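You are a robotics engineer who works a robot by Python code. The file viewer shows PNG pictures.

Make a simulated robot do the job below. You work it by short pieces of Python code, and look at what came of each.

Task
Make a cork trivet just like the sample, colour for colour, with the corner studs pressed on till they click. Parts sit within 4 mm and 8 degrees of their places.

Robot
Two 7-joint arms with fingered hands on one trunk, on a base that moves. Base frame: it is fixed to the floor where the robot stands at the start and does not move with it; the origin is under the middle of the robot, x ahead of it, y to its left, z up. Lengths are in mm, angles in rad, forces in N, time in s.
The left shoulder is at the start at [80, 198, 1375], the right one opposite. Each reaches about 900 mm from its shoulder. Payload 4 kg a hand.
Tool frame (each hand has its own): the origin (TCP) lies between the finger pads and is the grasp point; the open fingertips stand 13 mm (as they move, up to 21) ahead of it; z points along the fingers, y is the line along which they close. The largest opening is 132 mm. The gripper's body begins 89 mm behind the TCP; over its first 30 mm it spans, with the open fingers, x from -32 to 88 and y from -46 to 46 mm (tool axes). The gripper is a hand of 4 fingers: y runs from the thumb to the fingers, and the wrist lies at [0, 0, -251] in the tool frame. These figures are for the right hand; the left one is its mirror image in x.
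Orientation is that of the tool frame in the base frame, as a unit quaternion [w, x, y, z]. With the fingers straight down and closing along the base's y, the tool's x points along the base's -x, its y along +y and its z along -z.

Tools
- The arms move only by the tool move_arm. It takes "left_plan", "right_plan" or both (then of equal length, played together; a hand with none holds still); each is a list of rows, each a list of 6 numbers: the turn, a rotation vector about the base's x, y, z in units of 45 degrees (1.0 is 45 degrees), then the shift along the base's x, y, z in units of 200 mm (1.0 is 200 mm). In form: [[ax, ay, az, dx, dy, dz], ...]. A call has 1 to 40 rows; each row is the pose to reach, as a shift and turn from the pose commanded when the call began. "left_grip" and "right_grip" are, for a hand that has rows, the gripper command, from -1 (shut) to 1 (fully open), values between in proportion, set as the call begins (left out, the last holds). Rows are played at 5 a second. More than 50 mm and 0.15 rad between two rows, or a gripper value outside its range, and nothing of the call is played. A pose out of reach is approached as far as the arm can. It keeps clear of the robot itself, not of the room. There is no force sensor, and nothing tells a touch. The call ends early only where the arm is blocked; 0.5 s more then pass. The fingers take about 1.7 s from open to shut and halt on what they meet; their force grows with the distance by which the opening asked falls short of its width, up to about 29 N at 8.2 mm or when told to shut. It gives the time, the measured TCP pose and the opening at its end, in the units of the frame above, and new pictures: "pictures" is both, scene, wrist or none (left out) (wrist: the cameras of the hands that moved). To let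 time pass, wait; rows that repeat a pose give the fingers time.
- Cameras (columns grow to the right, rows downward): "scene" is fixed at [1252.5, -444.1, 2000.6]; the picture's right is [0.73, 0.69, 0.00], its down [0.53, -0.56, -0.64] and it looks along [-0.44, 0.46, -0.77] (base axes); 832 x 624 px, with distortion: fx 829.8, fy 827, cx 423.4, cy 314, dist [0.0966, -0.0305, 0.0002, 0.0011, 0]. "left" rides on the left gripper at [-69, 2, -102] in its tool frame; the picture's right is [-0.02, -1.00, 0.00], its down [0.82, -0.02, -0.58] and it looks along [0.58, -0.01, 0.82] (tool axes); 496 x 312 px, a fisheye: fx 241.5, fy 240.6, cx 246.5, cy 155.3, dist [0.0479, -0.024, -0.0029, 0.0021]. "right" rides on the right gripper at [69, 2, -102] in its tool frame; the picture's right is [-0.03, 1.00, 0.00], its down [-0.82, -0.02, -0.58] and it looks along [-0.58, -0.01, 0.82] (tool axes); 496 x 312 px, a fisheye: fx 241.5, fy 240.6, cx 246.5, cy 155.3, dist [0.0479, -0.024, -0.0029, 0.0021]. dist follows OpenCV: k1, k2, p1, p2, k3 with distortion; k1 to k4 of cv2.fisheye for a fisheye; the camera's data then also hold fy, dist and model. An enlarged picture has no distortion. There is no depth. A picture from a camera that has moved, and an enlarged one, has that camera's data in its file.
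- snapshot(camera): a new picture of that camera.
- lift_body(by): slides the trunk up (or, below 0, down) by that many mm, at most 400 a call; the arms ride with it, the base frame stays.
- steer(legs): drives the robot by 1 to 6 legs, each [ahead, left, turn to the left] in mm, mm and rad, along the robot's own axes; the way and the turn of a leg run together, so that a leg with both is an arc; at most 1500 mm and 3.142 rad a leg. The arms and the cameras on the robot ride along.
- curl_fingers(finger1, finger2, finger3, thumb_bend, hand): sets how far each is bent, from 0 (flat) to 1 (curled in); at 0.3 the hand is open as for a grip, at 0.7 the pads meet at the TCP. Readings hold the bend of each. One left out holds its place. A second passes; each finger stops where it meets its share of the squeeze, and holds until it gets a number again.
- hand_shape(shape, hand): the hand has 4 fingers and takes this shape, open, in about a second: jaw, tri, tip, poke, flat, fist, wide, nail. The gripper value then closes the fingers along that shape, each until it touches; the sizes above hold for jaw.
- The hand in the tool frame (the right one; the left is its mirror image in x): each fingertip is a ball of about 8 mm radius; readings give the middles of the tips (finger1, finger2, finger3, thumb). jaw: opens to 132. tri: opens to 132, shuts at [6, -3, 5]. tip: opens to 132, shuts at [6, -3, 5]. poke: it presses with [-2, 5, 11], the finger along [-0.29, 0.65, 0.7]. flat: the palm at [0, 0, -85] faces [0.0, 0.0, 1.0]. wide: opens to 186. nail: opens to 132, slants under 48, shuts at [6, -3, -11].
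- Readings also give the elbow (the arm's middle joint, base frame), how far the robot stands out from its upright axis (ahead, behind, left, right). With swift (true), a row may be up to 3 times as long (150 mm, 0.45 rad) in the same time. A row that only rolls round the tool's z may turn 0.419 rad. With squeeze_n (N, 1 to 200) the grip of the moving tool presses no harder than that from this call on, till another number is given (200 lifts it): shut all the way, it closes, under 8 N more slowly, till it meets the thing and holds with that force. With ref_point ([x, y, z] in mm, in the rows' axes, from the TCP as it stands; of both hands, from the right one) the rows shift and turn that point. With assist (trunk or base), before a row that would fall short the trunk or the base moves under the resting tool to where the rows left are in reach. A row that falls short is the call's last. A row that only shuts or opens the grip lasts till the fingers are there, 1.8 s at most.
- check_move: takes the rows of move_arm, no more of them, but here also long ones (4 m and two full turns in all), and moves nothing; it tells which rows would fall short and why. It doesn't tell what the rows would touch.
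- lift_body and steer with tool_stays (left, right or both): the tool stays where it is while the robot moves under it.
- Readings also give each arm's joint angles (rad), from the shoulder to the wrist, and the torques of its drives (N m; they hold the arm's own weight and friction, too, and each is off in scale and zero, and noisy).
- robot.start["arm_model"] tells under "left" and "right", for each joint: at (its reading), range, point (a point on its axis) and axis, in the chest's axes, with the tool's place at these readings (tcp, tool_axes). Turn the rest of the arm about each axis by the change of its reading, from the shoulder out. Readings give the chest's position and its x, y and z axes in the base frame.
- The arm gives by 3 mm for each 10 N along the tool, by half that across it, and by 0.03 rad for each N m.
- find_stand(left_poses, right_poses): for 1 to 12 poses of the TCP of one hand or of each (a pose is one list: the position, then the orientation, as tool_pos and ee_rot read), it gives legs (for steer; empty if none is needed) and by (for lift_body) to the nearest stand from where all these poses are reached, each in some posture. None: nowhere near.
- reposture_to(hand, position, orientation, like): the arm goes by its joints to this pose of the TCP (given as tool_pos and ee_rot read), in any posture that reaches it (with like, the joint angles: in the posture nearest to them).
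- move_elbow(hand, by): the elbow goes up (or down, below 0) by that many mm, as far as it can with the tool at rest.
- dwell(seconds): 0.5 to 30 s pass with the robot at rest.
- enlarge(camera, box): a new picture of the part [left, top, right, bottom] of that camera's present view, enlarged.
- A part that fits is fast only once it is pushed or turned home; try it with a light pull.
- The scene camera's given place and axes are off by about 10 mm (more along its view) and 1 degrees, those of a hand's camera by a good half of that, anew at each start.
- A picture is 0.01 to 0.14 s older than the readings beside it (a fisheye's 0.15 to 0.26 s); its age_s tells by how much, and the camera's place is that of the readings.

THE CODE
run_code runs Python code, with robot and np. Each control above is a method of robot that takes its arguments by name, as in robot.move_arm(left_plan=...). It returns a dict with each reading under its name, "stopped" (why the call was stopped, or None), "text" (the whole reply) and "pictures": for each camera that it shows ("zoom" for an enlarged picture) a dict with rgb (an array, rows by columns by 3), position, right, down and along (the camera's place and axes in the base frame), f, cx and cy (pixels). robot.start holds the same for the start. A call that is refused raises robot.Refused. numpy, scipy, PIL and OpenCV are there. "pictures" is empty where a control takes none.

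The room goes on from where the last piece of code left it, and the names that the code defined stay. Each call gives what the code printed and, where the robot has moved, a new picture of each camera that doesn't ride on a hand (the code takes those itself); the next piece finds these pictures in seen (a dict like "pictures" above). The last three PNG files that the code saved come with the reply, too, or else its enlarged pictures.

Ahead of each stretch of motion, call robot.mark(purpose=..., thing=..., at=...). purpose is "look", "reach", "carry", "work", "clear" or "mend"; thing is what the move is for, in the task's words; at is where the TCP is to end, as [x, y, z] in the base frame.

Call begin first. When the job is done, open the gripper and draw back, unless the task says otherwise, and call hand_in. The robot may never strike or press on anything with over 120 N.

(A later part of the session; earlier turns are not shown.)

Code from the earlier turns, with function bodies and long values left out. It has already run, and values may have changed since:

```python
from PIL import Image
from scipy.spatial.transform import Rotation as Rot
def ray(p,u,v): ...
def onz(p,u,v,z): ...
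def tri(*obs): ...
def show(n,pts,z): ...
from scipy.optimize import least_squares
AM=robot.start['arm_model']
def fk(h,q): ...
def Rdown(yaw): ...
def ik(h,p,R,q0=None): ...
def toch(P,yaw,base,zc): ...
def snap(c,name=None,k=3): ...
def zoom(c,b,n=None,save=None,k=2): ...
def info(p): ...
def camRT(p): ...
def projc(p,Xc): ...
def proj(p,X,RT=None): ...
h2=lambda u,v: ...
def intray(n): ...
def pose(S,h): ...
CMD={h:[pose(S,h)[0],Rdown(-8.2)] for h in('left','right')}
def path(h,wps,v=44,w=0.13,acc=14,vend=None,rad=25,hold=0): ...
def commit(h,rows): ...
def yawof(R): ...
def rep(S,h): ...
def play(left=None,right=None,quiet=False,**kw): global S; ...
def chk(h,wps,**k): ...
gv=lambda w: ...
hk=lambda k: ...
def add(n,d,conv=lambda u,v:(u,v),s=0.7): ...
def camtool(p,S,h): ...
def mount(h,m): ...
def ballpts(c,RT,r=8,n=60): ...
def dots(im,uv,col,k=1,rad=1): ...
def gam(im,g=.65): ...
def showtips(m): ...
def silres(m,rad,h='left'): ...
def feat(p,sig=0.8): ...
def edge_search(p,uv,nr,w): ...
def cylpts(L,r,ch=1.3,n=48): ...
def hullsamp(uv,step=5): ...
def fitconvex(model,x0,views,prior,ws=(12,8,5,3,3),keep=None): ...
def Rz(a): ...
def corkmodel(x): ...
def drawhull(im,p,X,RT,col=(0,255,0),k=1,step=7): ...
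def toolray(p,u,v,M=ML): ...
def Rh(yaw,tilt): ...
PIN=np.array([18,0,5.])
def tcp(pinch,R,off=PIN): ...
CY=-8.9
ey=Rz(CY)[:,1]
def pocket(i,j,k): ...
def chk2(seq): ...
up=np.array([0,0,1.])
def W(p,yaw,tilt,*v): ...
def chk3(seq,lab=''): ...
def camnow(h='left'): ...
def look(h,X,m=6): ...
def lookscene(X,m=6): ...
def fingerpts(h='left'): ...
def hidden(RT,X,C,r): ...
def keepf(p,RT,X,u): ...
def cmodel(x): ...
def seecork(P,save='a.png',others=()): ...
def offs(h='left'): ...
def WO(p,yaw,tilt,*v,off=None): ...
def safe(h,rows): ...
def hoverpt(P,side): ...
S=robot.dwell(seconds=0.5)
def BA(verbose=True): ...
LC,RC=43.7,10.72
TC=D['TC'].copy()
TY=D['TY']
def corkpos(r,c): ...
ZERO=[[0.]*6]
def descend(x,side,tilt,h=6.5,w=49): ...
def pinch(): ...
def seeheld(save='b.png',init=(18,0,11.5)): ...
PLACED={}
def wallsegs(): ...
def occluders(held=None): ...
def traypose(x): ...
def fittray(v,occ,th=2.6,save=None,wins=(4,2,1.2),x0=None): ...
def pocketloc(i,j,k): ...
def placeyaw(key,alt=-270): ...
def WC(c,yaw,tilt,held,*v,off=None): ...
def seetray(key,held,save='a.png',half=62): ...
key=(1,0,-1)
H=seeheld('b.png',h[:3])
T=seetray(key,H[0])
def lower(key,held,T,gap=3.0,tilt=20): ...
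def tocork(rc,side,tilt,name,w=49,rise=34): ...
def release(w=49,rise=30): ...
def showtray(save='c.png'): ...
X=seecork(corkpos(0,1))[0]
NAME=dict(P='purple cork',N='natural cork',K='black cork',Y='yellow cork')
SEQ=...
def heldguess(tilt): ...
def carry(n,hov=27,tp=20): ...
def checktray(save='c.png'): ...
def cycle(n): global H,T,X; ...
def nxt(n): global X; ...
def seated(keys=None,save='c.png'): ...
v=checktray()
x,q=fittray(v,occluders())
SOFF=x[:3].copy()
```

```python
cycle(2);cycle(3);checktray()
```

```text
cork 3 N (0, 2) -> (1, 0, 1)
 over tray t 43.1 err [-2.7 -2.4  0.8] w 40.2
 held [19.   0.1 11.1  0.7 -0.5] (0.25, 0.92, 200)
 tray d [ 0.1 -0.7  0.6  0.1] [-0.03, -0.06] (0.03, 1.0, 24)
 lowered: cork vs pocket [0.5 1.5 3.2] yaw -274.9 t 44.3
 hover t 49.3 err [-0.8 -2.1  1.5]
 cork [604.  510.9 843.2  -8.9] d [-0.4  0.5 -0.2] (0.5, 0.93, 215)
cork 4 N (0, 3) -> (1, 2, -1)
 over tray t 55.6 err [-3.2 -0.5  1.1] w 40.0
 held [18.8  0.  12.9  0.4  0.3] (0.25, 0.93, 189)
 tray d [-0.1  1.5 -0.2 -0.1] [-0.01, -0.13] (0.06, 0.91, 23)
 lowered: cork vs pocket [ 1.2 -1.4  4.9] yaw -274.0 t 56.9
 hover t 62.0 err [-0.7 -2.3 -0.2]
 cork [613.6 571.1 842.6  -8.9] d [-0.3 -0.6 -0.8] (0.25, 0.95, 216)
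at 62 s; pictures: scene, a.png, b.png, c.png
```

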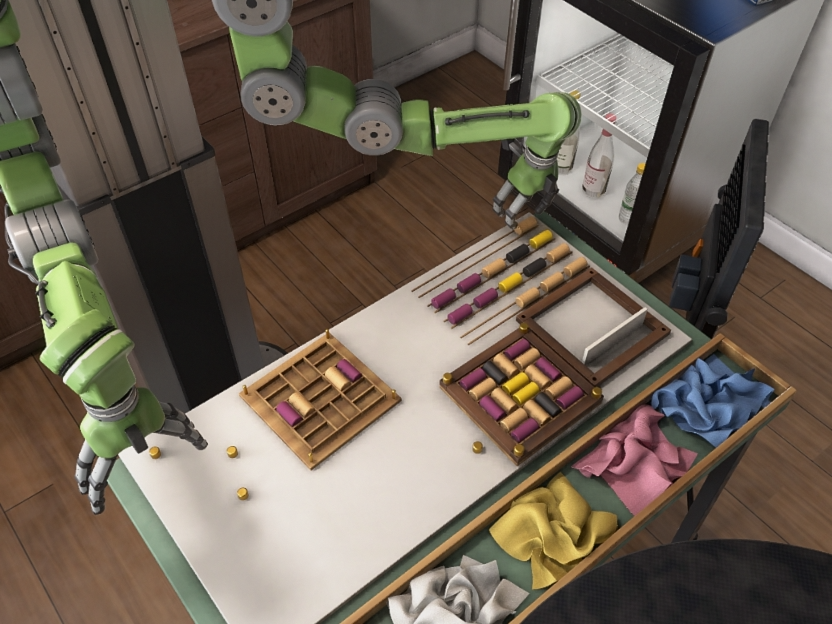

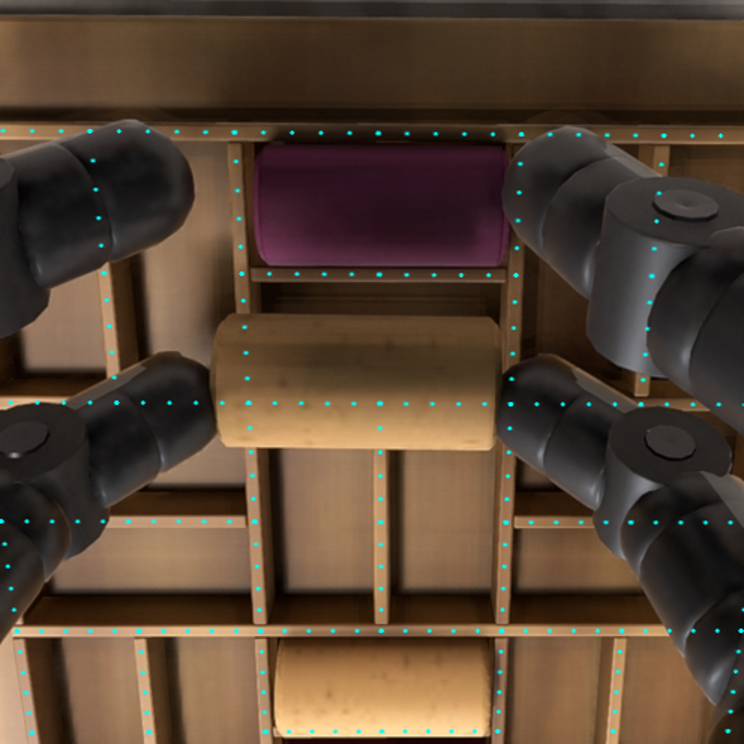

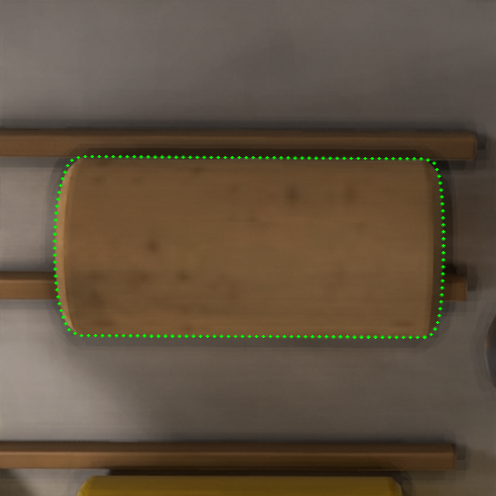

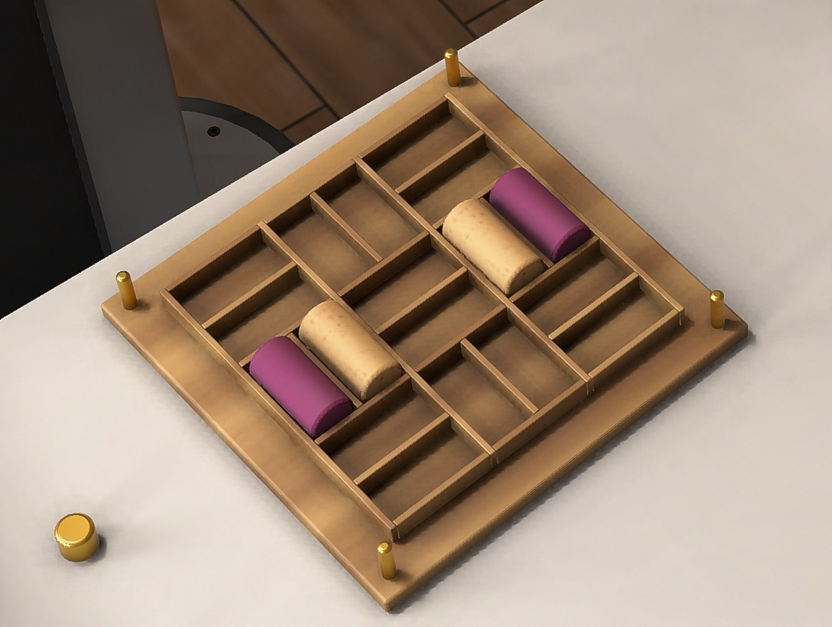

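```python
def cycle(n,last=False):
    global X,H,T
    rc,side,tilt,col,key=SEQ[n];print('cork',n+1,col,rc,'->',key)
    descend(X,side,tilt,h=6.2,w=49 if side else 52);h=carry(n)
    H=seeheld('b.png',h[:3]);T=seetray(key,H[0])
    assert H[1][1]>.7 and abs(H[0][1])<1.5 and np.abs(H[0][:3]-h[:3]).max()<2.5,'held cork odd'
    assert T[1][1]>.75 and T[1][2]>=8 and np.abs(T[0][:3]).max()<3.5,'tray fit odd'
    hh=(CMD['left'][1]@(PIN-H[0][:3]))[2]
    lower(key,H[0],T[0],gap=float(np.clip(9.3-hh,2.3,4.5)));PLACED[key]=col
    nxt(n+1)
cycle(4);cycle(5);checktray()
```

```text
cork 5 N (0, 4) -> (2, 0, -1)
time: 66.2
left_tool_pos: [613.2, 253.0, 908.2]
left_ee_rot: [-0.009, 0.996, -0.056, -0.066]
left_width: 39.2
left_shape: tip
left_bend: [0.58, 0.58, 0.57, 0.58]
left_fingertips: [[-17.7, 28.3, 5.1], [17.7, 28.2, 4.8], [18.1, -28.9, 6.1], [-18.0, -28.6, 5.2]]
left_joint angles: [0.183, -0.723, 1.466, 0.993, 0.859, -2.374, -0.84]
left_joint torques: [-2.39, 1.84, 10.05, 6.44, 0.13, -0.19, -0.08]
left_elbow: [339.0, 233.5, 1143.6]
right_tool_pos: [608.1, -281.8, 1002.0]
right_ee_rot: [-0.001, 0.072, 0.997, -0.001]
right_width: 131.7
right_shape: jaw
right_bend: [0.3, 0.3, 0.3, 0.3]
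right_fingertips: [[17.9, 73.5, 6.1], [-17.4, 74.1, 4.3], [-17.6, -73.9, 5.1], [18.2, -73.8, 5.4]]
right_joint angles: [0.194, -0.492, 1.51, 0.97, 2.046, 2.637, 0.283]
right_joint torques: [-0.17, 6.48, 12.23, 6.05, -0.07, 0.21, 0.19]
right_elbow: [331.0, -186.2, 1166.7]
left joints allow a turn about the tool's z of: [2.443, 0.0]
trunk travel left (down, up): [-778.0, 62.0]
robot x, y, heading: [204.1, 48.7, -0.141]
stands out: [506.0, 275.0, 326.0, 353.0]
chest position: [202.4, 49.9, 1368.1]
chest axes: [[0.9897, -0.143, -0.0013], [0.143, 0.9897, -0.0002], [0.0013, 0.0, 1.0]]
stopped in row 13 (right hand): the arm was blocked; the commanded pose is now the measured one
 over tray t 66.2 err [-19.1 286.   15. ] w 39.2
 held [19.6 -0.1 14.   0.5  0.2] (0.25, 0.98, 164)
 tray d [-0.1  0.2  0.4  0. ] [0.19, -0.02] (0.09, 0.94, 16)
Traceback (most recent call last):
  File "code34", line 12, in <module>
    cycle(4);cycle(5);checktray()
    ~~~~~^^^
  File "code34", line 7, in cycle
    assert H[1][1]>.7 and abs(H[0][1])<1.5 and np.abs(H[0][:3]-h[:3]).max()<2.5,'held cork odd'
           ^^^^^^^^^^^^^^^^^^^^^^^^^^^^^^^^^^^^^^^^^^^^^^^^^^^^^^^^^^^^^^^^^^^^
AssertionError: held cork odd
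at 66 s; pictures: scene, b.png, a.png
```

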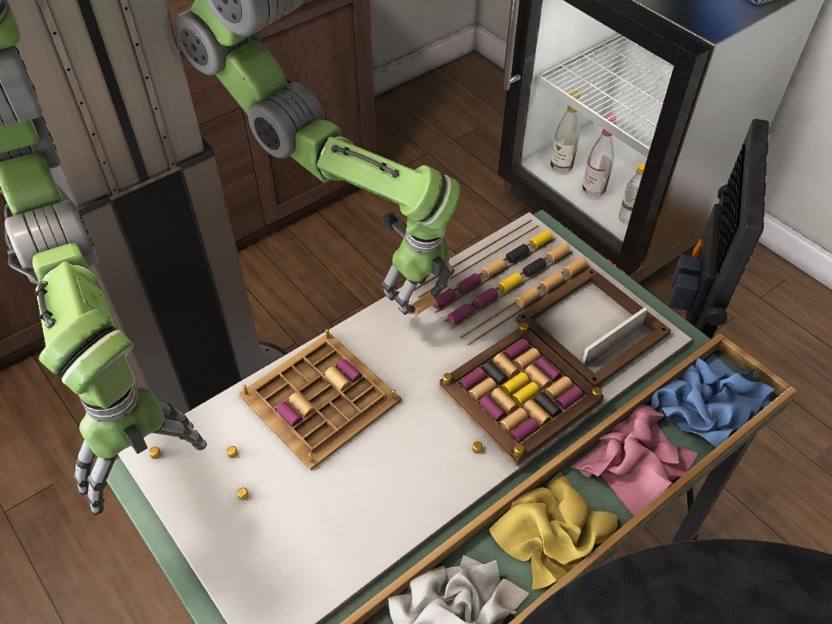

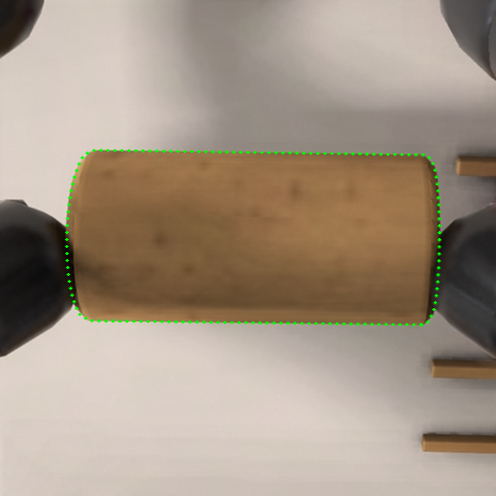

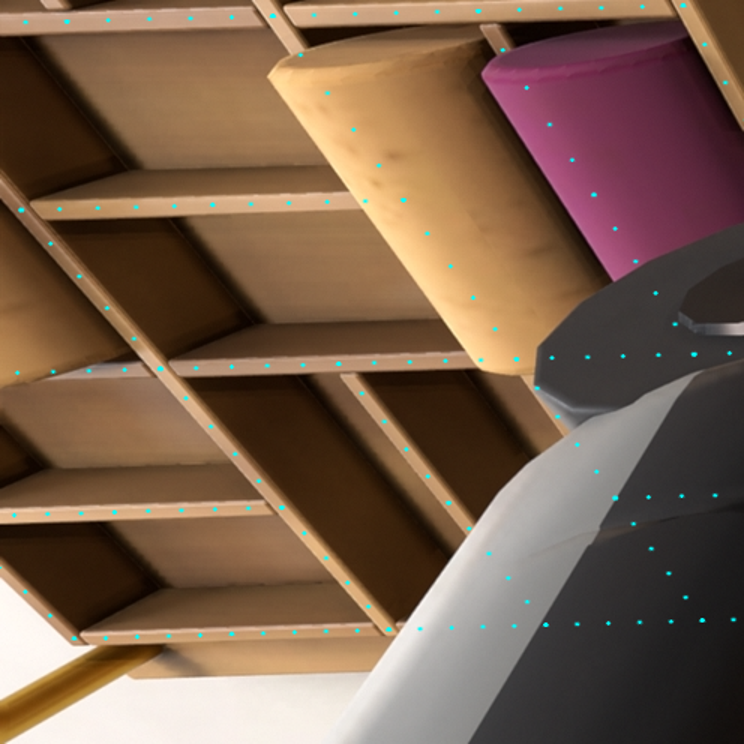

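```python
for h_ in('left','right'): CMD[h_]=list(pose(S,h_))
_play=play
def play(left=None,right=None,quiet=False,**kw):
    r=_play(left,right,quiet,**kw)
    if r['stopped']:
        for h_ in('left','right'): CMD[h_]=list(pose(r,h_))
        raise RuntimeError('stopped')
    return r
OFF=np.array([0.5,0,-.5])
n=4;rc,side,tilt,col,key=SEQ[n];h=H[0];P,_=pocket(*key);yw=placeyaw(key)
robot.mark(purpose='carry',thing='natural cork',at=WC(P+3*up,yw,20,h)[0].tolist())
play(safe('left',path('left',[WC((655,120,890),yw-2,12,h),WC(P+up*42,yw,18,h),WC(P+up*27,yw,20,h,15)],v=34,acc=10,hold=3,rad=30)))
H=seeheld('b.png',h[:3]);T=seetray(key,H[0]);rep(S,'right')
```

```text
left t 67.0 pos [614.6 251.4 907.1] err [-17.6 285.8   9.8] roterr [-0.45, -12.28, -1.92] w 38.9 stopped stopped in row 2 (left hand): the arm was blocked; the commanded pose is now the measured one 
  tips [[-17.7, 28.3, 5.1], [17.9, 29.5, 5.8], [17.6, -28.4, 5.4], [-18.0, -28.6, 5.2]] bend [0.58, 0.57, 0.58, 0.58] q [0.178, -0.717, 1.464, 0.986, 0.859, -2.372, -0.834] chest z 1368.2
time: 67.0
left_tool_pos: [614.6, 251.4, 907.1]
left_ee_rot: [-0.01, 0.996, -0.055, -0.067]
left_width: 38.9
left_shape: tip
left_bend: [0.58, 0.57, 0.58, 0.58]
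left_fingertips: [[-17.7, 28.3, 5.1], [17.9, 29.5, 5.8], [17.6, -28.4, 5.4], [-18.0, -28.6, 5.2]]
left_joint angles: [0.178, -0.717, 1.464, 0.986, 0.859, -2.372, -0.834]
left_joint torques: [-0.65, 6.28, 10.59, 6.59, 0.05, -0.28, -0.01]
left_elbow: [339.1, 234.4, 1141.3]
right_tool_pos: [608.1, -282.1, 1001.9]
right_ee_rot: [-0.001, 0.072, 0.997, -0.001]
right_width: 131.7
right_shape: jaw
right_bend: [0.3, 0.3, 0.3, 0.3]
right_fingertips: [[17.9, 73.5, 6.1], [-17.4, 74.1, 4.3], [-17.6, -73.9, 5.1], [18.2, -73.8, 5.4]]
right_joint angles: [0.194, -0.492, 1.51, 0.97, 2.046, 2.637, 0.283]
right_joint torques: [0.1, 6.37, 12.34, 6.96, 0.0, 0.27, 0.01]
right_elbow: [331.0, -186.2, 1166.7]
left joints allow a turn about the tool's z of: [2.443, 0.0]
trunk travel left (down, up): [-778.0, 62.0]
robot x, y, heading: [204.1, 48.6, -0.141]
stands out: [506.0, 275.0, 324.0, 353.0]
chest position: [202.5, 49.6, 1368.2]
chest axes: [[0.9897, -0.143, -0.0014], [0.143, 0.9897, 0.0], [0.0014, -0.0002, 1.0]]
stopped in row 2 (left hand): the arm was blocked; the commanded pose is now the measured one
Traceback (most recent call last):
  File "code35", line 13, in <module>
    play(safe('left',path('left',[WC((655,120,890),yw-2,12,h),WC(P+up*42,yw,18,h),WC(P+up*27,yw,20,h,15)],v=34,acc=10,hold=3,rad=30)))
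    ~~~~^^^^^^^^^^^^^^^^^^^^^^^^^^^^^^^^^^^^^^^^^^^^^^^^^^^^^^^^^^^^^^^^^^^^^^^^^^^^^^^^^^^^^^^^^^^^^^^^^^^^^^^^^^^^^^^^^^^^^^^^^^^^^^
  File "code35", line 8, in play
    raise RuntimeError('stopped')
RuntimeError: stopped
at 67 s; pictures: scene
```

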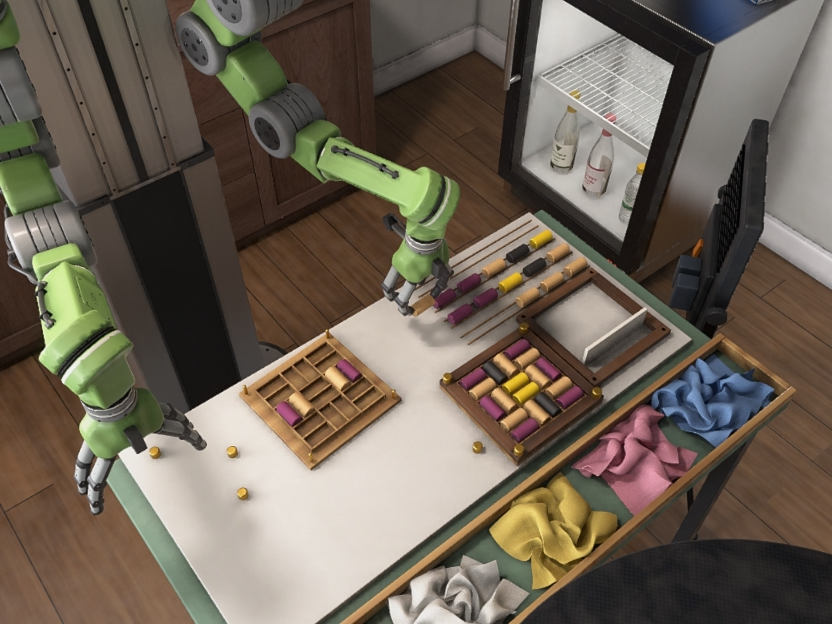

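```python
zoom('scene',[130,0,340,160],'s','a.png',1)
for q in [S['left_joint angles'],[0.492,-0.604,0.981,1.569,1.023,-2.546,-1.037],[0.417,-0.628,1.019,1.447,1.037,-2.653,-0.915],[0.508,-0.665,1.66,1.045,1.223,-2.784,2.286]]:
    print(q,[np.round(x).tolist() for x in fk('left',q)[2][2:4]])
print('right',[np.round(x).tolist() for x in fk('right',S['right_joint angles'])[2][2:4]])
```

```text
[0.178, -0.717, 1.464, 0.986, 0.859, -2.372, -0.834] [[-30.0, 177.0, -126.0], [108.0, 202.0, -225.0]]
[0.492, -0.604, 0.981, 1.569, 1.023, -2.546, -1.037] [[-6.0, 152.0, -138.0], [79.0, 197.0, -281.0]]
[0.417, -0.628, 1.019, 1.447, 1.037, -2.653, -0.915] [[-12.0, 157.0, -136.0], [78.0, 196.0, -277.0]]
[0.508, -0.665, 1.66, 1.045, 1.223, -2.784, 2.286] [[-12.0, 146.0, -132.0], [128.0, 225.0, -193.0]]
right [[1.0, -183.0, -148.0], [160.0, -214.0, -205.0]]
at 67 s; pictures: a.png
```

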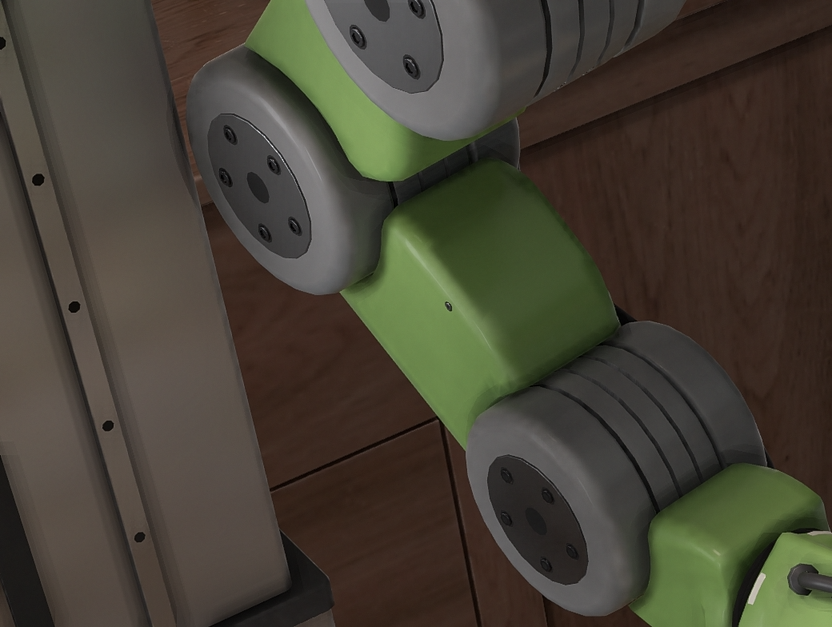

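```python
p0,R0=CMD['left']
wp=[(p0+np.array([55,-3,0]),R0,20),WC((690,130,890),yw-2,12,h),WC(P+up*42,yw,18,h),WC(P+up*27,yw,20,h,15)]
rows=safe('left',path('left',wp,v=36,acc=10,hold=3,rad=25))
robot.mark(purpose='mend',thing='natural cork',at=WC(P+27*up,yw,20,h)[0].tolist())
play(rows)
H=seeheld('b.png',h[:3]);T=seetray(key,H[0]);rep(S,'right');print(S['left_joint torques'])
```

```text
left t 71.2 pos [630.9 -33.2 897.7] err [-1.3  1.2  0.4] roterr [-0.11, -0.17, -0.0] w 38.8 stopped None 
  tips [[-17.7, 28.3, 5.1], [18.0, 27.8, 5.6], [17.6, -28.4, 5.4], [-18.0, -28.6, 5.2]] bend [0.58, 0.58, 0.58, 0.58] q [-0.447, 0.086, 1.197, 0.241, 1.014, -2.3, -0.202] chest z 1366.5
 held [19.6  0.  13.8 -0.3  0.5] (0.25, 0.95, 166)
 tray d [ 0.9  0.7 -0.3  0.1] [-0.1, 0.2] (0.07, 1.0, 17)
right t 71.2 pos [ 607.4 -284.3 1001.5] err [-0.7 -2.2 -0.4] roterr [0.11, -0.01, -0.0] w 131.7 stopped None 
  tips [[17.9, 73.5, 6.1], [-17.4, 74.1, 4.3], [-17.6, -73.9, 5.1], [18.2, -73.8, 5.4]] bend [0.3, 0.3, 0.3, 0.3] q [0.194, -0.497, 1.525, 0.967, 2.039, 2.646, 0.276] chest z 1366.5
[-0.62, 13.55, 10.75, 6.71, 0.21, -0.05, -0.08]
at 71 s; pictures: scene, b.png, a.png
```

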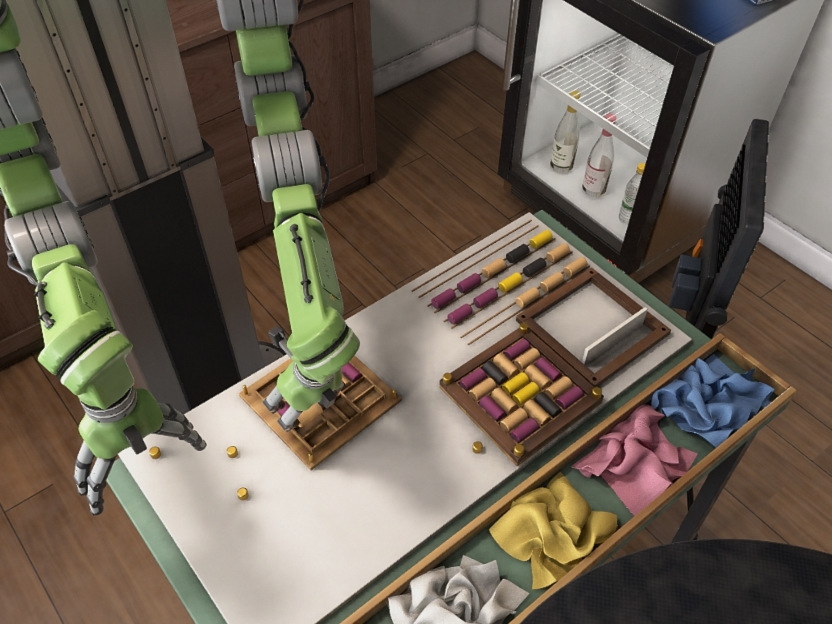

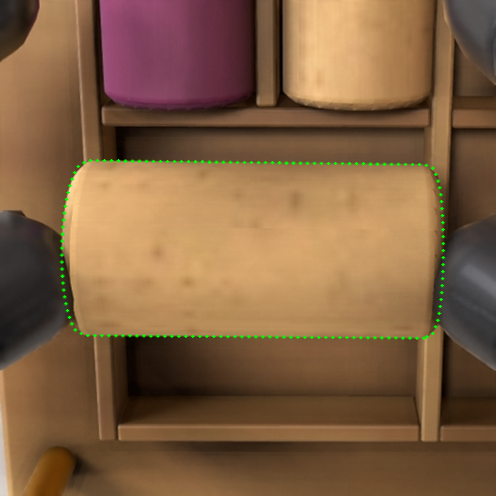

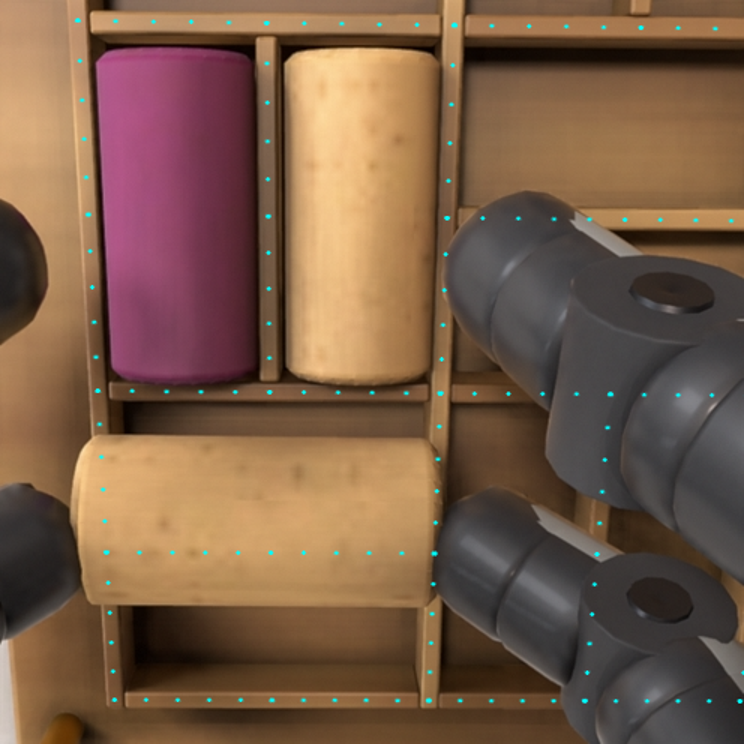

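```python
def planar(q234):
    q=np.array(AM['left']['at']);q[0]=0;q[1:4]=q234;p=fk('left',q)[2];return np.array([p[5][0]-78.4,p[5][2]]),p[3][2]
def solveplanar(rz,j4,x0=(0,1)):
    s=least_squares(lambda x:planar([x[0],x[1],j4])[0]-rz,x0);return s.x,planar([*s.x,j4])[1],s.cost
q=S['left_joint angles'];rz,ez=planar(q[1:4]);print(rz,ez)
for rz_ in[rz,(347,-245),(347,-225),(380,-225),(410,-225),(347,-295)]:
    print(rz_,[(j4,np.round(solveplanar(np.array(rz_),j4)[0],2).tolist(),round(solveplanar(np.array(rz_),j4)[1])) for j4 in((.25,.5,.7,.9,1.1) if rz_ is rz else(.6,.9,1.2,1.5,1.7))])
```

```text
[ 489.1 -229.7] -179.90470918315467
[ 489.1 -229.7] [(0.25, [0.09, 1.19], -181), (0.5, [0.09, 1.02], -208), (0.7, [0.13, 0.85], -229), (0.9, [0.19, 0.65], -248), (1.1, [0.29, 0.42], -265)]
(347, -245) [(0.6, [-0.73, 1.66], -196), (0.9, [-0.64, 1.39], -233), (1.2, [-0.5, 1.06], -270), (1.5, [-0.3, 0.68], -303), (1.7, [-0.15, 0.39], -321)]
(347, -225) [(0.6, [-0.77, 1.73], -187), (0.9, [-0.67, 1.46], -224), (1.2, [-0.52, 1.13], -262), (1.5, [-0.33, 0.75], -297), (1.7, [-0.17, 0.46], -316)]
(380, -225) [(0.6, [-0.55, 1.56], -201), (0.9, [-0.46, 1.29], -237), (1.2, [-0.32, 0.96], -272), (1.5, [-0.13, 0.57], -303), (1.7, [0.02, 0.27], -318)]
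(410, -225) [(0.6, [-0.37, 1.41], -210), (0.9, [-0.28, 1.13], -245), (1.2, [-0.14, 0.8], -277), (1.5, [0.05, 0.4], -303), (1.7, [0.2, 0.08], -315)]
(347, -295) [(0.6, [-0.64, 1.48], -220), (0.9, [-0.55, 1.21], -254), (1.2, [-0.41, 0.88], -288), (1.5, [-0.22, 0.48], -317), (1.7, [-0.07, 0.17], -331)]
at 71 s; pictures: none, as the robot has not moved
```

```python
robot.mark(purpose='mend',thing='natural cork',at=CMD['left'][0].tolist())
S=robot.move_elbow(hand='left',by=-55);rep(S,'left')
S=robot.dwell(seconds=.5)
H=seeheld('b.png',H[0][:3]);T=seetray(key,H[0])
def tocork(rc,side,tilt,name,w=49,rise=34):
    P=corkpos(*rc);p0,R0=CMD['left'];y0=yawof(R0);y0=y0-360 if y0>0 else y0;pc=pinch()
    hp=hoverpt(P,side);fr=np.clip((215-pc[1])/(hp[1]-pc[1]),.3,.7)
    wp=[(p0+up*rise,R0,22),WO((max(675,pc[0]+(hp[0]-pc[0])*fr),215,897),y0+(CY-180-y0)*min(fr+.1,.75),8),WO(hp+up*16-ey*6,CY-180,tilt),WO(hp,CY-180,tilt,14)]
    rows=safe('left',ZERO+path('left',wp,hold=3,rad=30))
    robot.mark(purpose='reach',thing=name,at=tcp(P+6.5*up,Rh(CY-180,tilt)).tolist())
    play(rows,left_grip=gv(w),quiet=True);print(' hover t',S['time'],'err',-offs(),'q',S['left_joint angles'],S['chest position'][2])
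def carry(n,hov=27,tp=20):
    rc,side,tilt,col,key=SEQ[n];h=heldguess(tilt);P,_=pocket(*key);yw=placeyaw(key);p0,R0=CMD['left'];pc=pinch()
    fr=np.clip((260-pc[1])/(P[1]-pc[1]),.25,.6);last=None
    for bow,tv in((675,8),(690,6),(700,4)):
        wp=[(p0+up*36-ey*side*4,R0,22),WC((max(bow,pc[0]+(P[0]-pc[0])*fr),pc[1]+(P[1]-pc[1])*fr,893),CY-180+(yw-CY+180)*fr,tv,h),WC(P+up*(hov+15),yw,tp-2,h),WC(P+up*hov,yw,tp,h,15)]
        try: rows=safe('left',ZERO+path('left',wp,hold=3,rad=30));break
        except RuntimeError as e: last=e
    else: raise last
    robot.mark(purpose='carry',thing=NAME[col],at=WC(P+3*up,yw,tp,h)[0].tolist())
    play(rows,left_grip=gv(40),quiet=True);print(' over tray t',S['time'],'err',-offs(),'w',S['left_width'],'q',S['left_joint angles'],S['chest position'][2])
    return h
assert T[1][1]>.75 and H[1][1]>.7
OFF=np.array([.5,-1,0.])
robot.mark(purpose='carry',thing='natural cork',at=WC(P+2*up,yw,20,H[0])[0].tolist())
lower(key,H[0],T[0],gap=2.);PLACED[key]=col
nxt(5);checktray()
```

```text
left t 72.1 pos [631.  -33.3 897.7] err [-1.2  1.1  0.4] roterr [-0.11, -0.17, -0.0] w 38.9 stopped None 
  tips [[-17.7, 28.3, 5.1], [18.0, 28.8, 6.3], [17.6, -28.4, 5.4], [-18.0, -28.6, 5.2]] bend [0.58, 0.58, 0.58, 0.58] q [-0.447, 0.086, 1.197, 0.241, 1.014, -2.3, -0.202] chest z 1366.5
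 held [19.5  0.1 13.8  0.9  0.7] (0.25, 0.96, 169)
 tray d [ 0.6 -0.6  0.5  0.1] [-0.07, 0.26] (0.07, 1.0, 17)
 lowered: cork vs pocket [-0.6 -2.3  1.8] yaw -183.7 t 73.8
 hover t 78.4 err [ 0.2  1.2 -1.2] q [0.393, -0.6, 1.321, 0.969, 0.803, -2.344, -1.115] 1363.7
 cork [621.9 318.  840.9  -8.9] d [-0.1 -1.4 -2.5] (0.25, 0.95, 212)
at 78 s; pictures: scene, a.png, b.png, c.png
```

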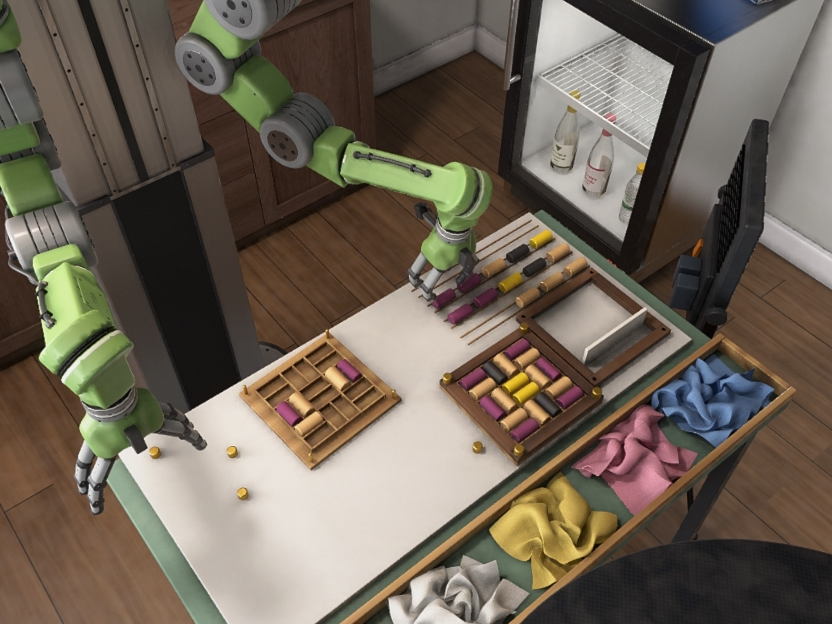

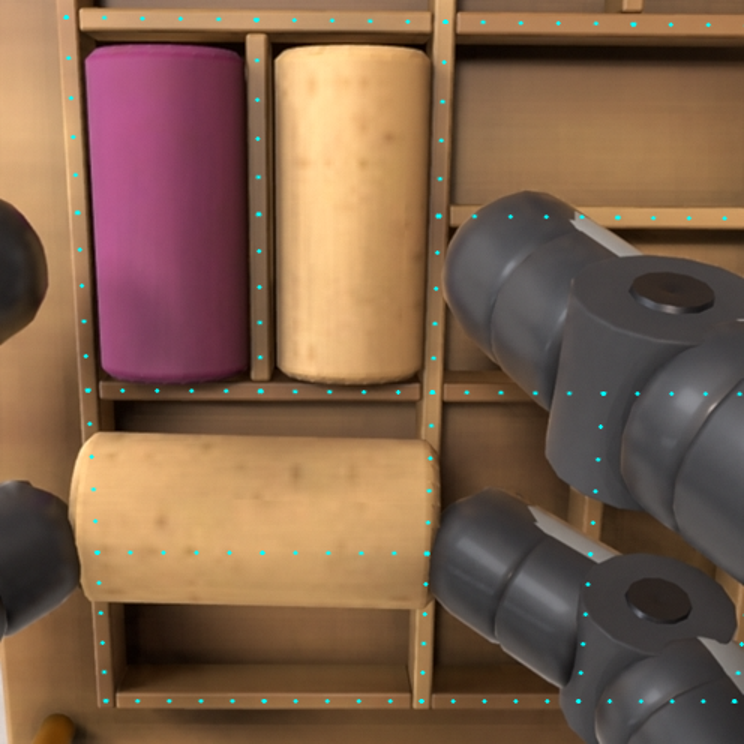

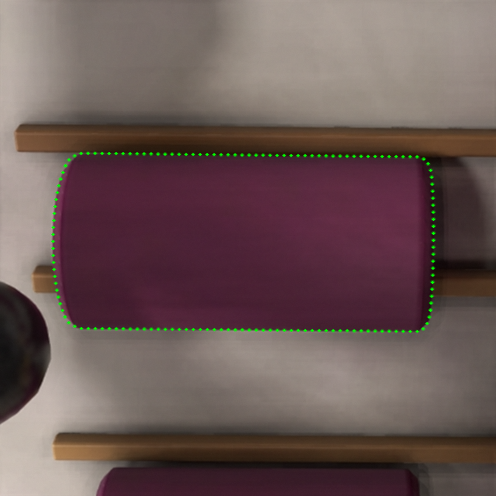

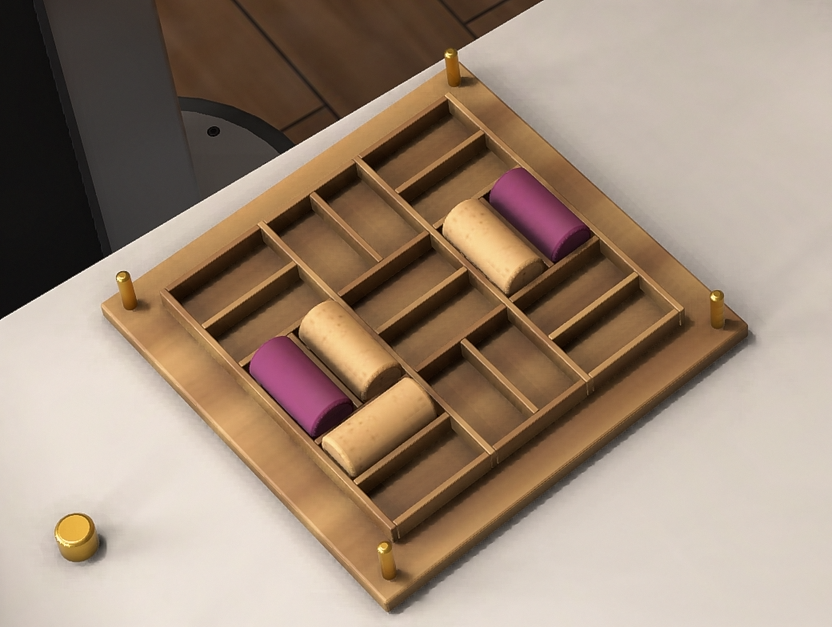

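```python
def trunkclear(h,rows):
    cp=np.array(S['chest position']);Rc=Rz(-8.2);out=[];sg=1 if h=='left' else -1
    for r in rows:
        r=np.array(r);p=CMD[h][0]+r[3:]*200;R=Rot.from_rotvec(r[:3]*np.pi/4).as_matrix()@CMD[h][1]
        w=Rc.T@(p+R@[0,0,-251]-cp)-[78.4,sg*197.5,0];w[1]*=sg;j1=np.arctan2(w[1],w[0]);rr=np.hypot(*w[:2])
        j2=-.67+(rr-347)*.0064+(-225-w[2])*.0017;c=np.array([-148.4,-82]);rho=c@[np.cos(j1),np.sin(j1)];lam=-(c@[-np.sin(j1),np.cos(j1)])
        a=168*np.sin(j2)-50-rho;b=lam-62;out.append(np.hypot(max(a,0),max(b,0)) if max(a,b)>0 else max(a,b))
    return min(out)
def safe(h,rows,lim=7):
    t=robot.check_move(**{h+'_plan':rows})['text'].split('\n')[0]
    if 'every row' not in t: raise RuntimeError(t)
    c=trunkclear(h,rows)
    if c<lim: raise RuntimeError('trunk clearance %.0f'%c)
    return rows
print(trunkclear('left',ZERO))
cycle(5);cycle(6);checktray()
```

```text
20.09597589778957
cork 6 P (1, 0) -> (2, 0, 1)
 over tray t 84.2 err [-0.8 -1.4  0.1] w 39.9 q [-0.428, 0.225, 1.049, 0.243, 1.0, -2.29, -0.23] 1364.1
 held [20.4  0.2 10.8 -0.2  0.4] (0.26, 0.94, 197)
 tray d [ 0.9 -1.4  0.4 -0.2] [-0.21, 0.05] (0.11, 1.0, 12)
 lowered: cork vs pocket [1.  1.2 3.5] yaw -184.2 t 85.4
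 hover t 89.9 err [-1.1  1.4 -0.4] q [0.548, -0.466, 1.265, 0.897, 0.773, -2.332, -1.286] 1363.1
 cork [631.7 379.7 842.8  -8.9] d [ 0.2 -1.  -0.6] (0.24, 0.95, 215)
cork 7 P (1, 1) -> (2, 2, 1)
 over tray t 94.9 err [-0.2  1.4 -1.5] w 40.8 q [-0.236, -0.012, 1.285, 0.257, 0.986, -2.363, -0.372] 1362.9
 held [18.9  0.4 11.6 -1.2  1.2] (0.25, 0.95, 197)
 tray d [ 0.9  0.3 -0.6  0.1] [0.03, 0.06] (0.03, 1.0, 14)
 lowered: cork vs pocket [-0.6 -0.8  2.6] yaw -183.1 t 96.3
 hover t 100.0 err [ 0.3 -0.4 -0.4] q [0.67, -0.312, 1.253, 0.719, 0.693, -2.241, -1.468] 1363.3
 cork [642.2 440.  841.8  -8.9] d [ 1.1 -1.9 -1.6] (0.25, 0.93, 211)
at 100 s; pictures: scene, a.png, b.png, c.png
```

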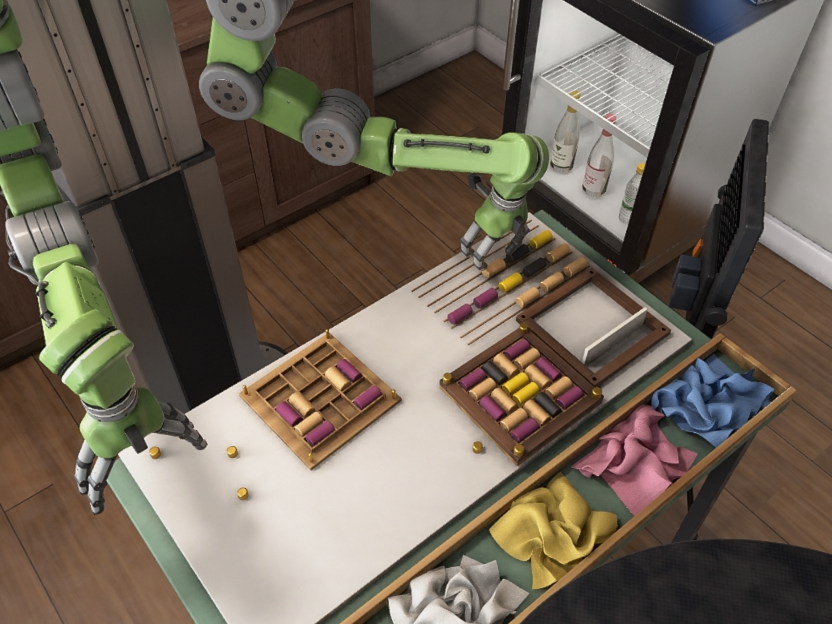

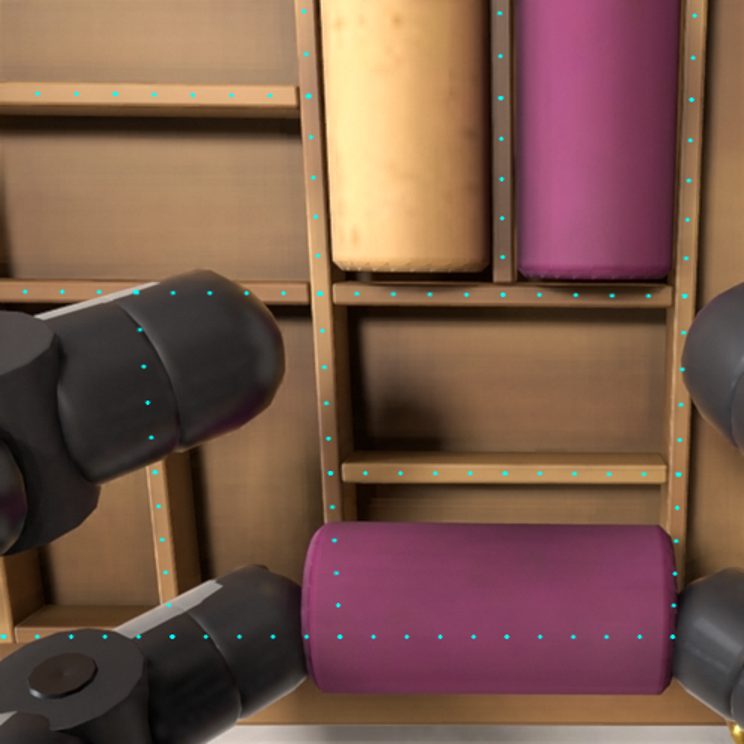

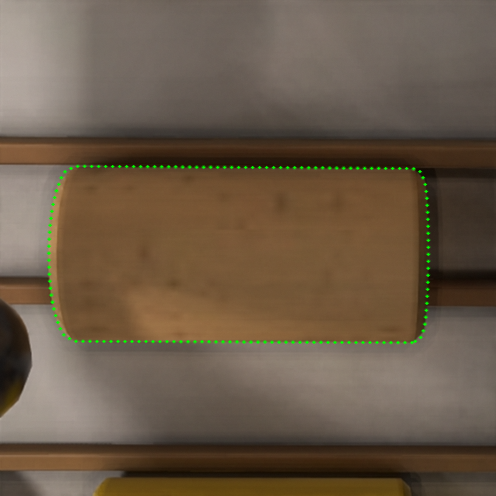

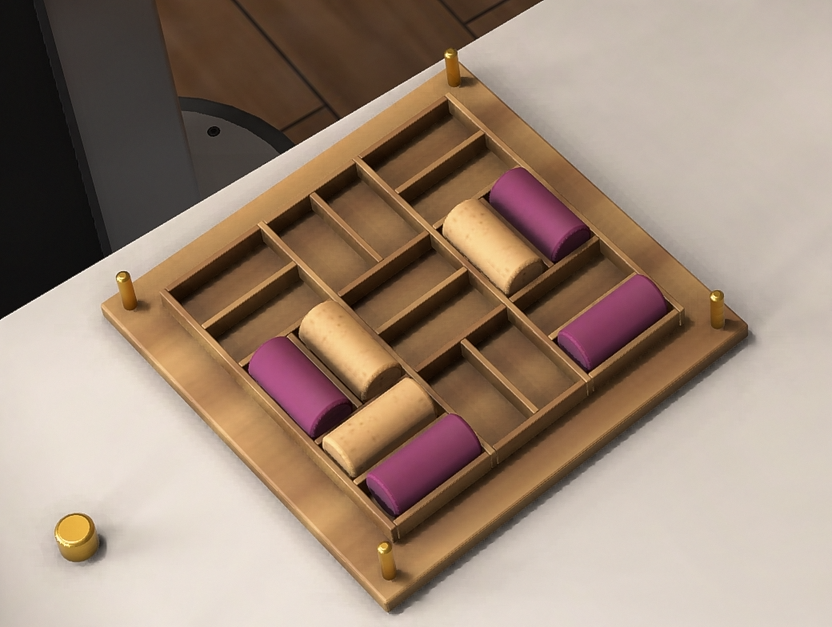

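```python
cycle(7);cycle(8);cycle(9);checktray()
```

```text
cork 8 N (1, 2) -> (2, 2, -1)
 over tray t 105.2 err [-0.9  2.5  0.4] w 40.9 q [-0.25, -0.157, 1.367, 0.34, 1.021, -2.4, -0.328] 1366.3
 held [19.6  0.3 10.  -1.3  0.8] (0.24, 0.91, 204)
 tray d [ 0.6  0.5  0.1 -0. ] [0.23, 0.1] (0.07, 1.0, 16)
 lowered: cork vs pocket [ 1.  -2.4  3.2] yaw -183.9 t 106.6
 hover t 109.9 err [-3.3  1.6  0.1] q [0.347, -0.435, 1.323, 0.782, 0.787, -2.311, -1.091] 1361.7
 cork [667.2 312.3 842.7  -8.9] d [-1.1  0.2 -0.7] (0.23, 0.93, 215)
cork 9 P (2, 0) -> (0, 0, -1)
 over tray t 115.8 err [-0.9  0.6 -1. ] w 40.6 q [-0.574, -0.429, 1.588, 0.394, 1.058, -2.306, -0.063] 1361.0
 held [17.5  0.2 11.7 -1.9  1.6] (0.26, 0.92, 198)
 tray d [ 1.  -1.2 -1.   0.2] [-0.05, 0.04] (0.09, 0.88, 16)
 lowered: cork vs pocket [ 0.4 -0.4  3.2] yaw -182.7 t 117.2
 hover t 122.4 err [-0.5 -0.4 -0.9] q [0.482, -0.295, 1.278, 0.665, 0.733, -2.262, -1.26] 1360.7
 cork [678.1 374.3 841.6  -8.7] d [ 0.2  0.9 -1.8] (0.24, 0.96, 212)
cork 10 P (2, 1) -> (0, 2, -1)
 over tray t 127.4 err [-0.6  1.4 -0.5] w 40.2 q [-0.339, -0.668, 1.518, 0.803, 1.203, -2.588, -0.077] 1359.0
 held [19.   0.3 10.9 -0.5  1.1] (0.25, 0.96, 200)
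 tray d [ 1.1 -0.2 -1.5  0.3] [0.17, 0.03] (0.09, 0.88, 16)
 lowered: cork vs pocket [ 0.1 -2.2  3.2] yaw -183.3 t 128.8
 hover t 132.7 err [-0.   2.  -0.1] q [0.515, 0.312, 0.693, 0.618, 0.761, -2.416, -1.206] 1359.1
 cork [734.4 428.  842.5  -9.1] d [ 0.5  0.5 -0.9] (0.25, 0.96, 213)
at 133 s; pictures: scene, a.png, b.png, c.png
```

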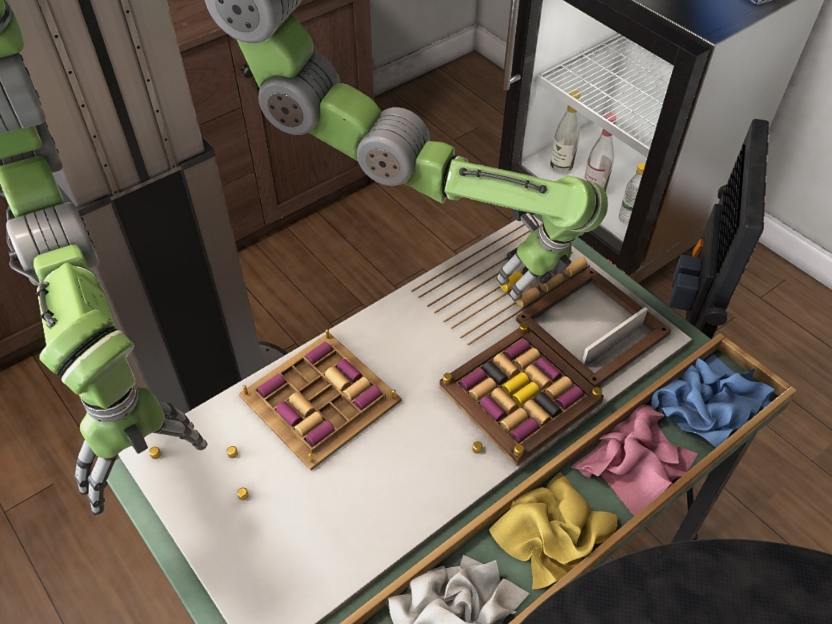

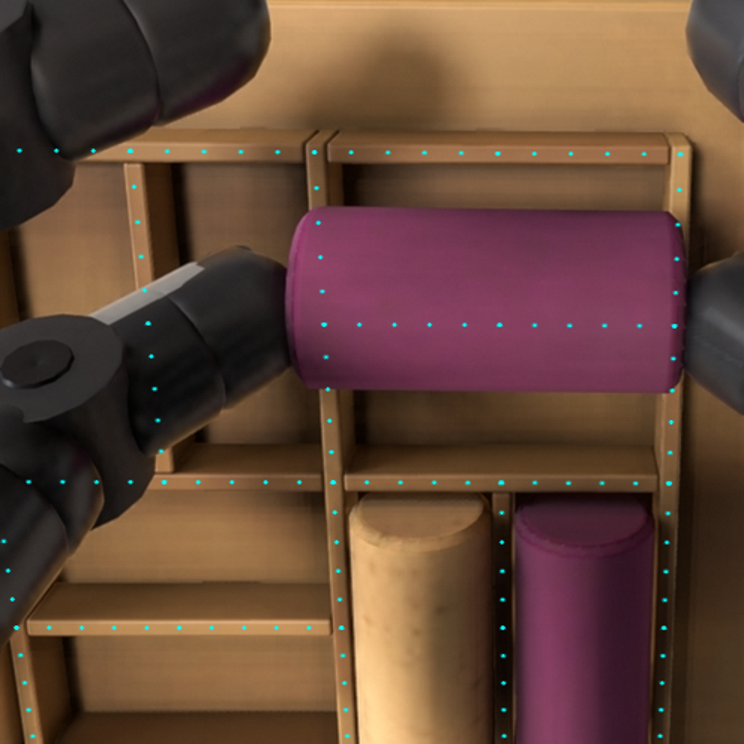

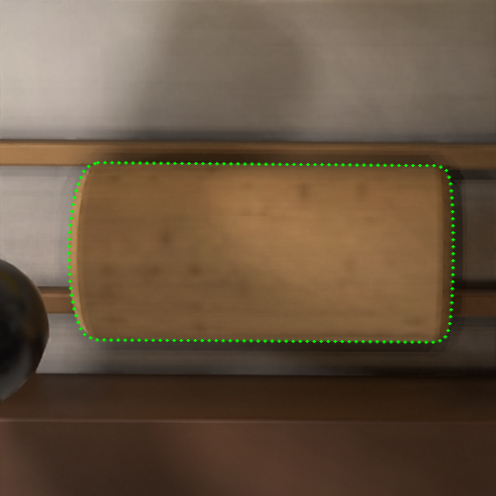

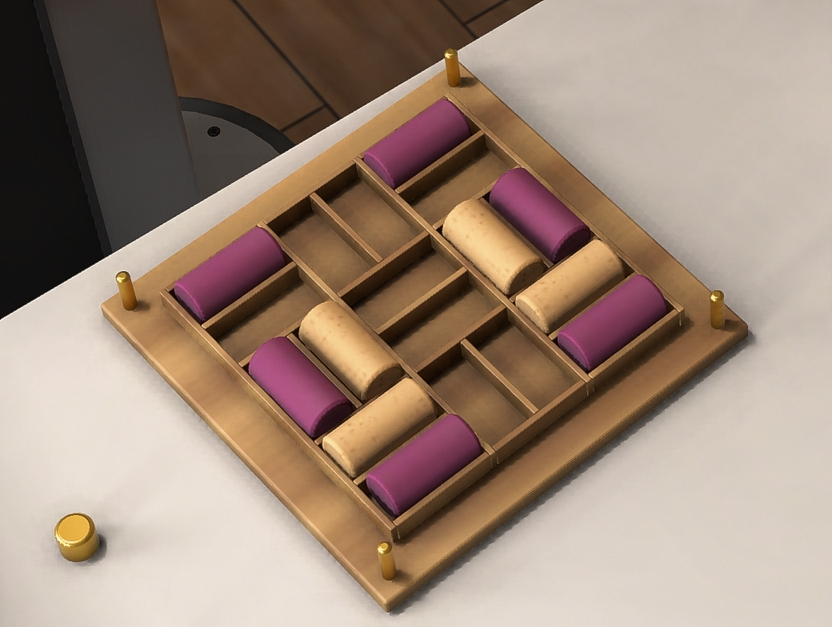

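```python
cycle(10);cycle(11);checktray();print(S['right_joint angles'])
```

```text
cork 11 N (3, 2) -> (0, 0, 1)
 over tray t 138.7 err [-1.2 -1.3  0.6] w 39.1 q [-0.543, -0.295, 1.374, 0.553, 1.157, -2.459, 0.028] 1360.1
 held [20.1  0.4 10.   0.6  0.5] (0.25, 0.94, 187)
 tray d [ 0.3 -2.  -1.  -0. ] [-0.02, -0.04] (0.03, 1.0, 12)
 lowered: cork vs pocket [1.1 0.5 5.8] yaw -184.0 t 140.0
 hover t 145.3 err [-1.2  2.2 -0.7] q [0.614, 0.52, 0.531, 0.499, 0.63, -2.258, -1.405] 1359.9
 cork [743.  489.2 842.6  -8.9] d [-0.5  0.5 -0.8] (0.25, 0.95, 212)
cork 12 N (3, 3) -> (0, 2, 1)
 over tray t 151.5 err [ 1.2 -0.1  0.5] w 40.0 q [-0.314, -0.565, 1.538, 0.651, 1.14, -2.525, -0.157] 1358.1
 held [20.1  0.5 11.9 -0.1  0.1] (0.26, 0.89, 188)
 tray d [ 3.6 -1.5  0.4  0.4] [0.1, 0.0] (0.11, 0.73, 11)
Traceback (most recent call last):
  File "code42", line 2, in <module>
    cycle(10);cycle(11);checktray();print(S['right_joint angles'])
              ~~~~~^^^^
  File "code34", line 8, in cycle
    assert T[1][1]>.75 and T[1][2]>=8 and np.abs(T[0][:3]).max()<3.5,'tray fit odd'
           ^^^^^^^^^^^^^^^^^^^^^^^^^^^^^^^^^^^^^^^^^^^^^^^^^^^^^^^^^
AssertionError: tray fit odd
at 152 s; pictures: scene, b.png, a.png
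```

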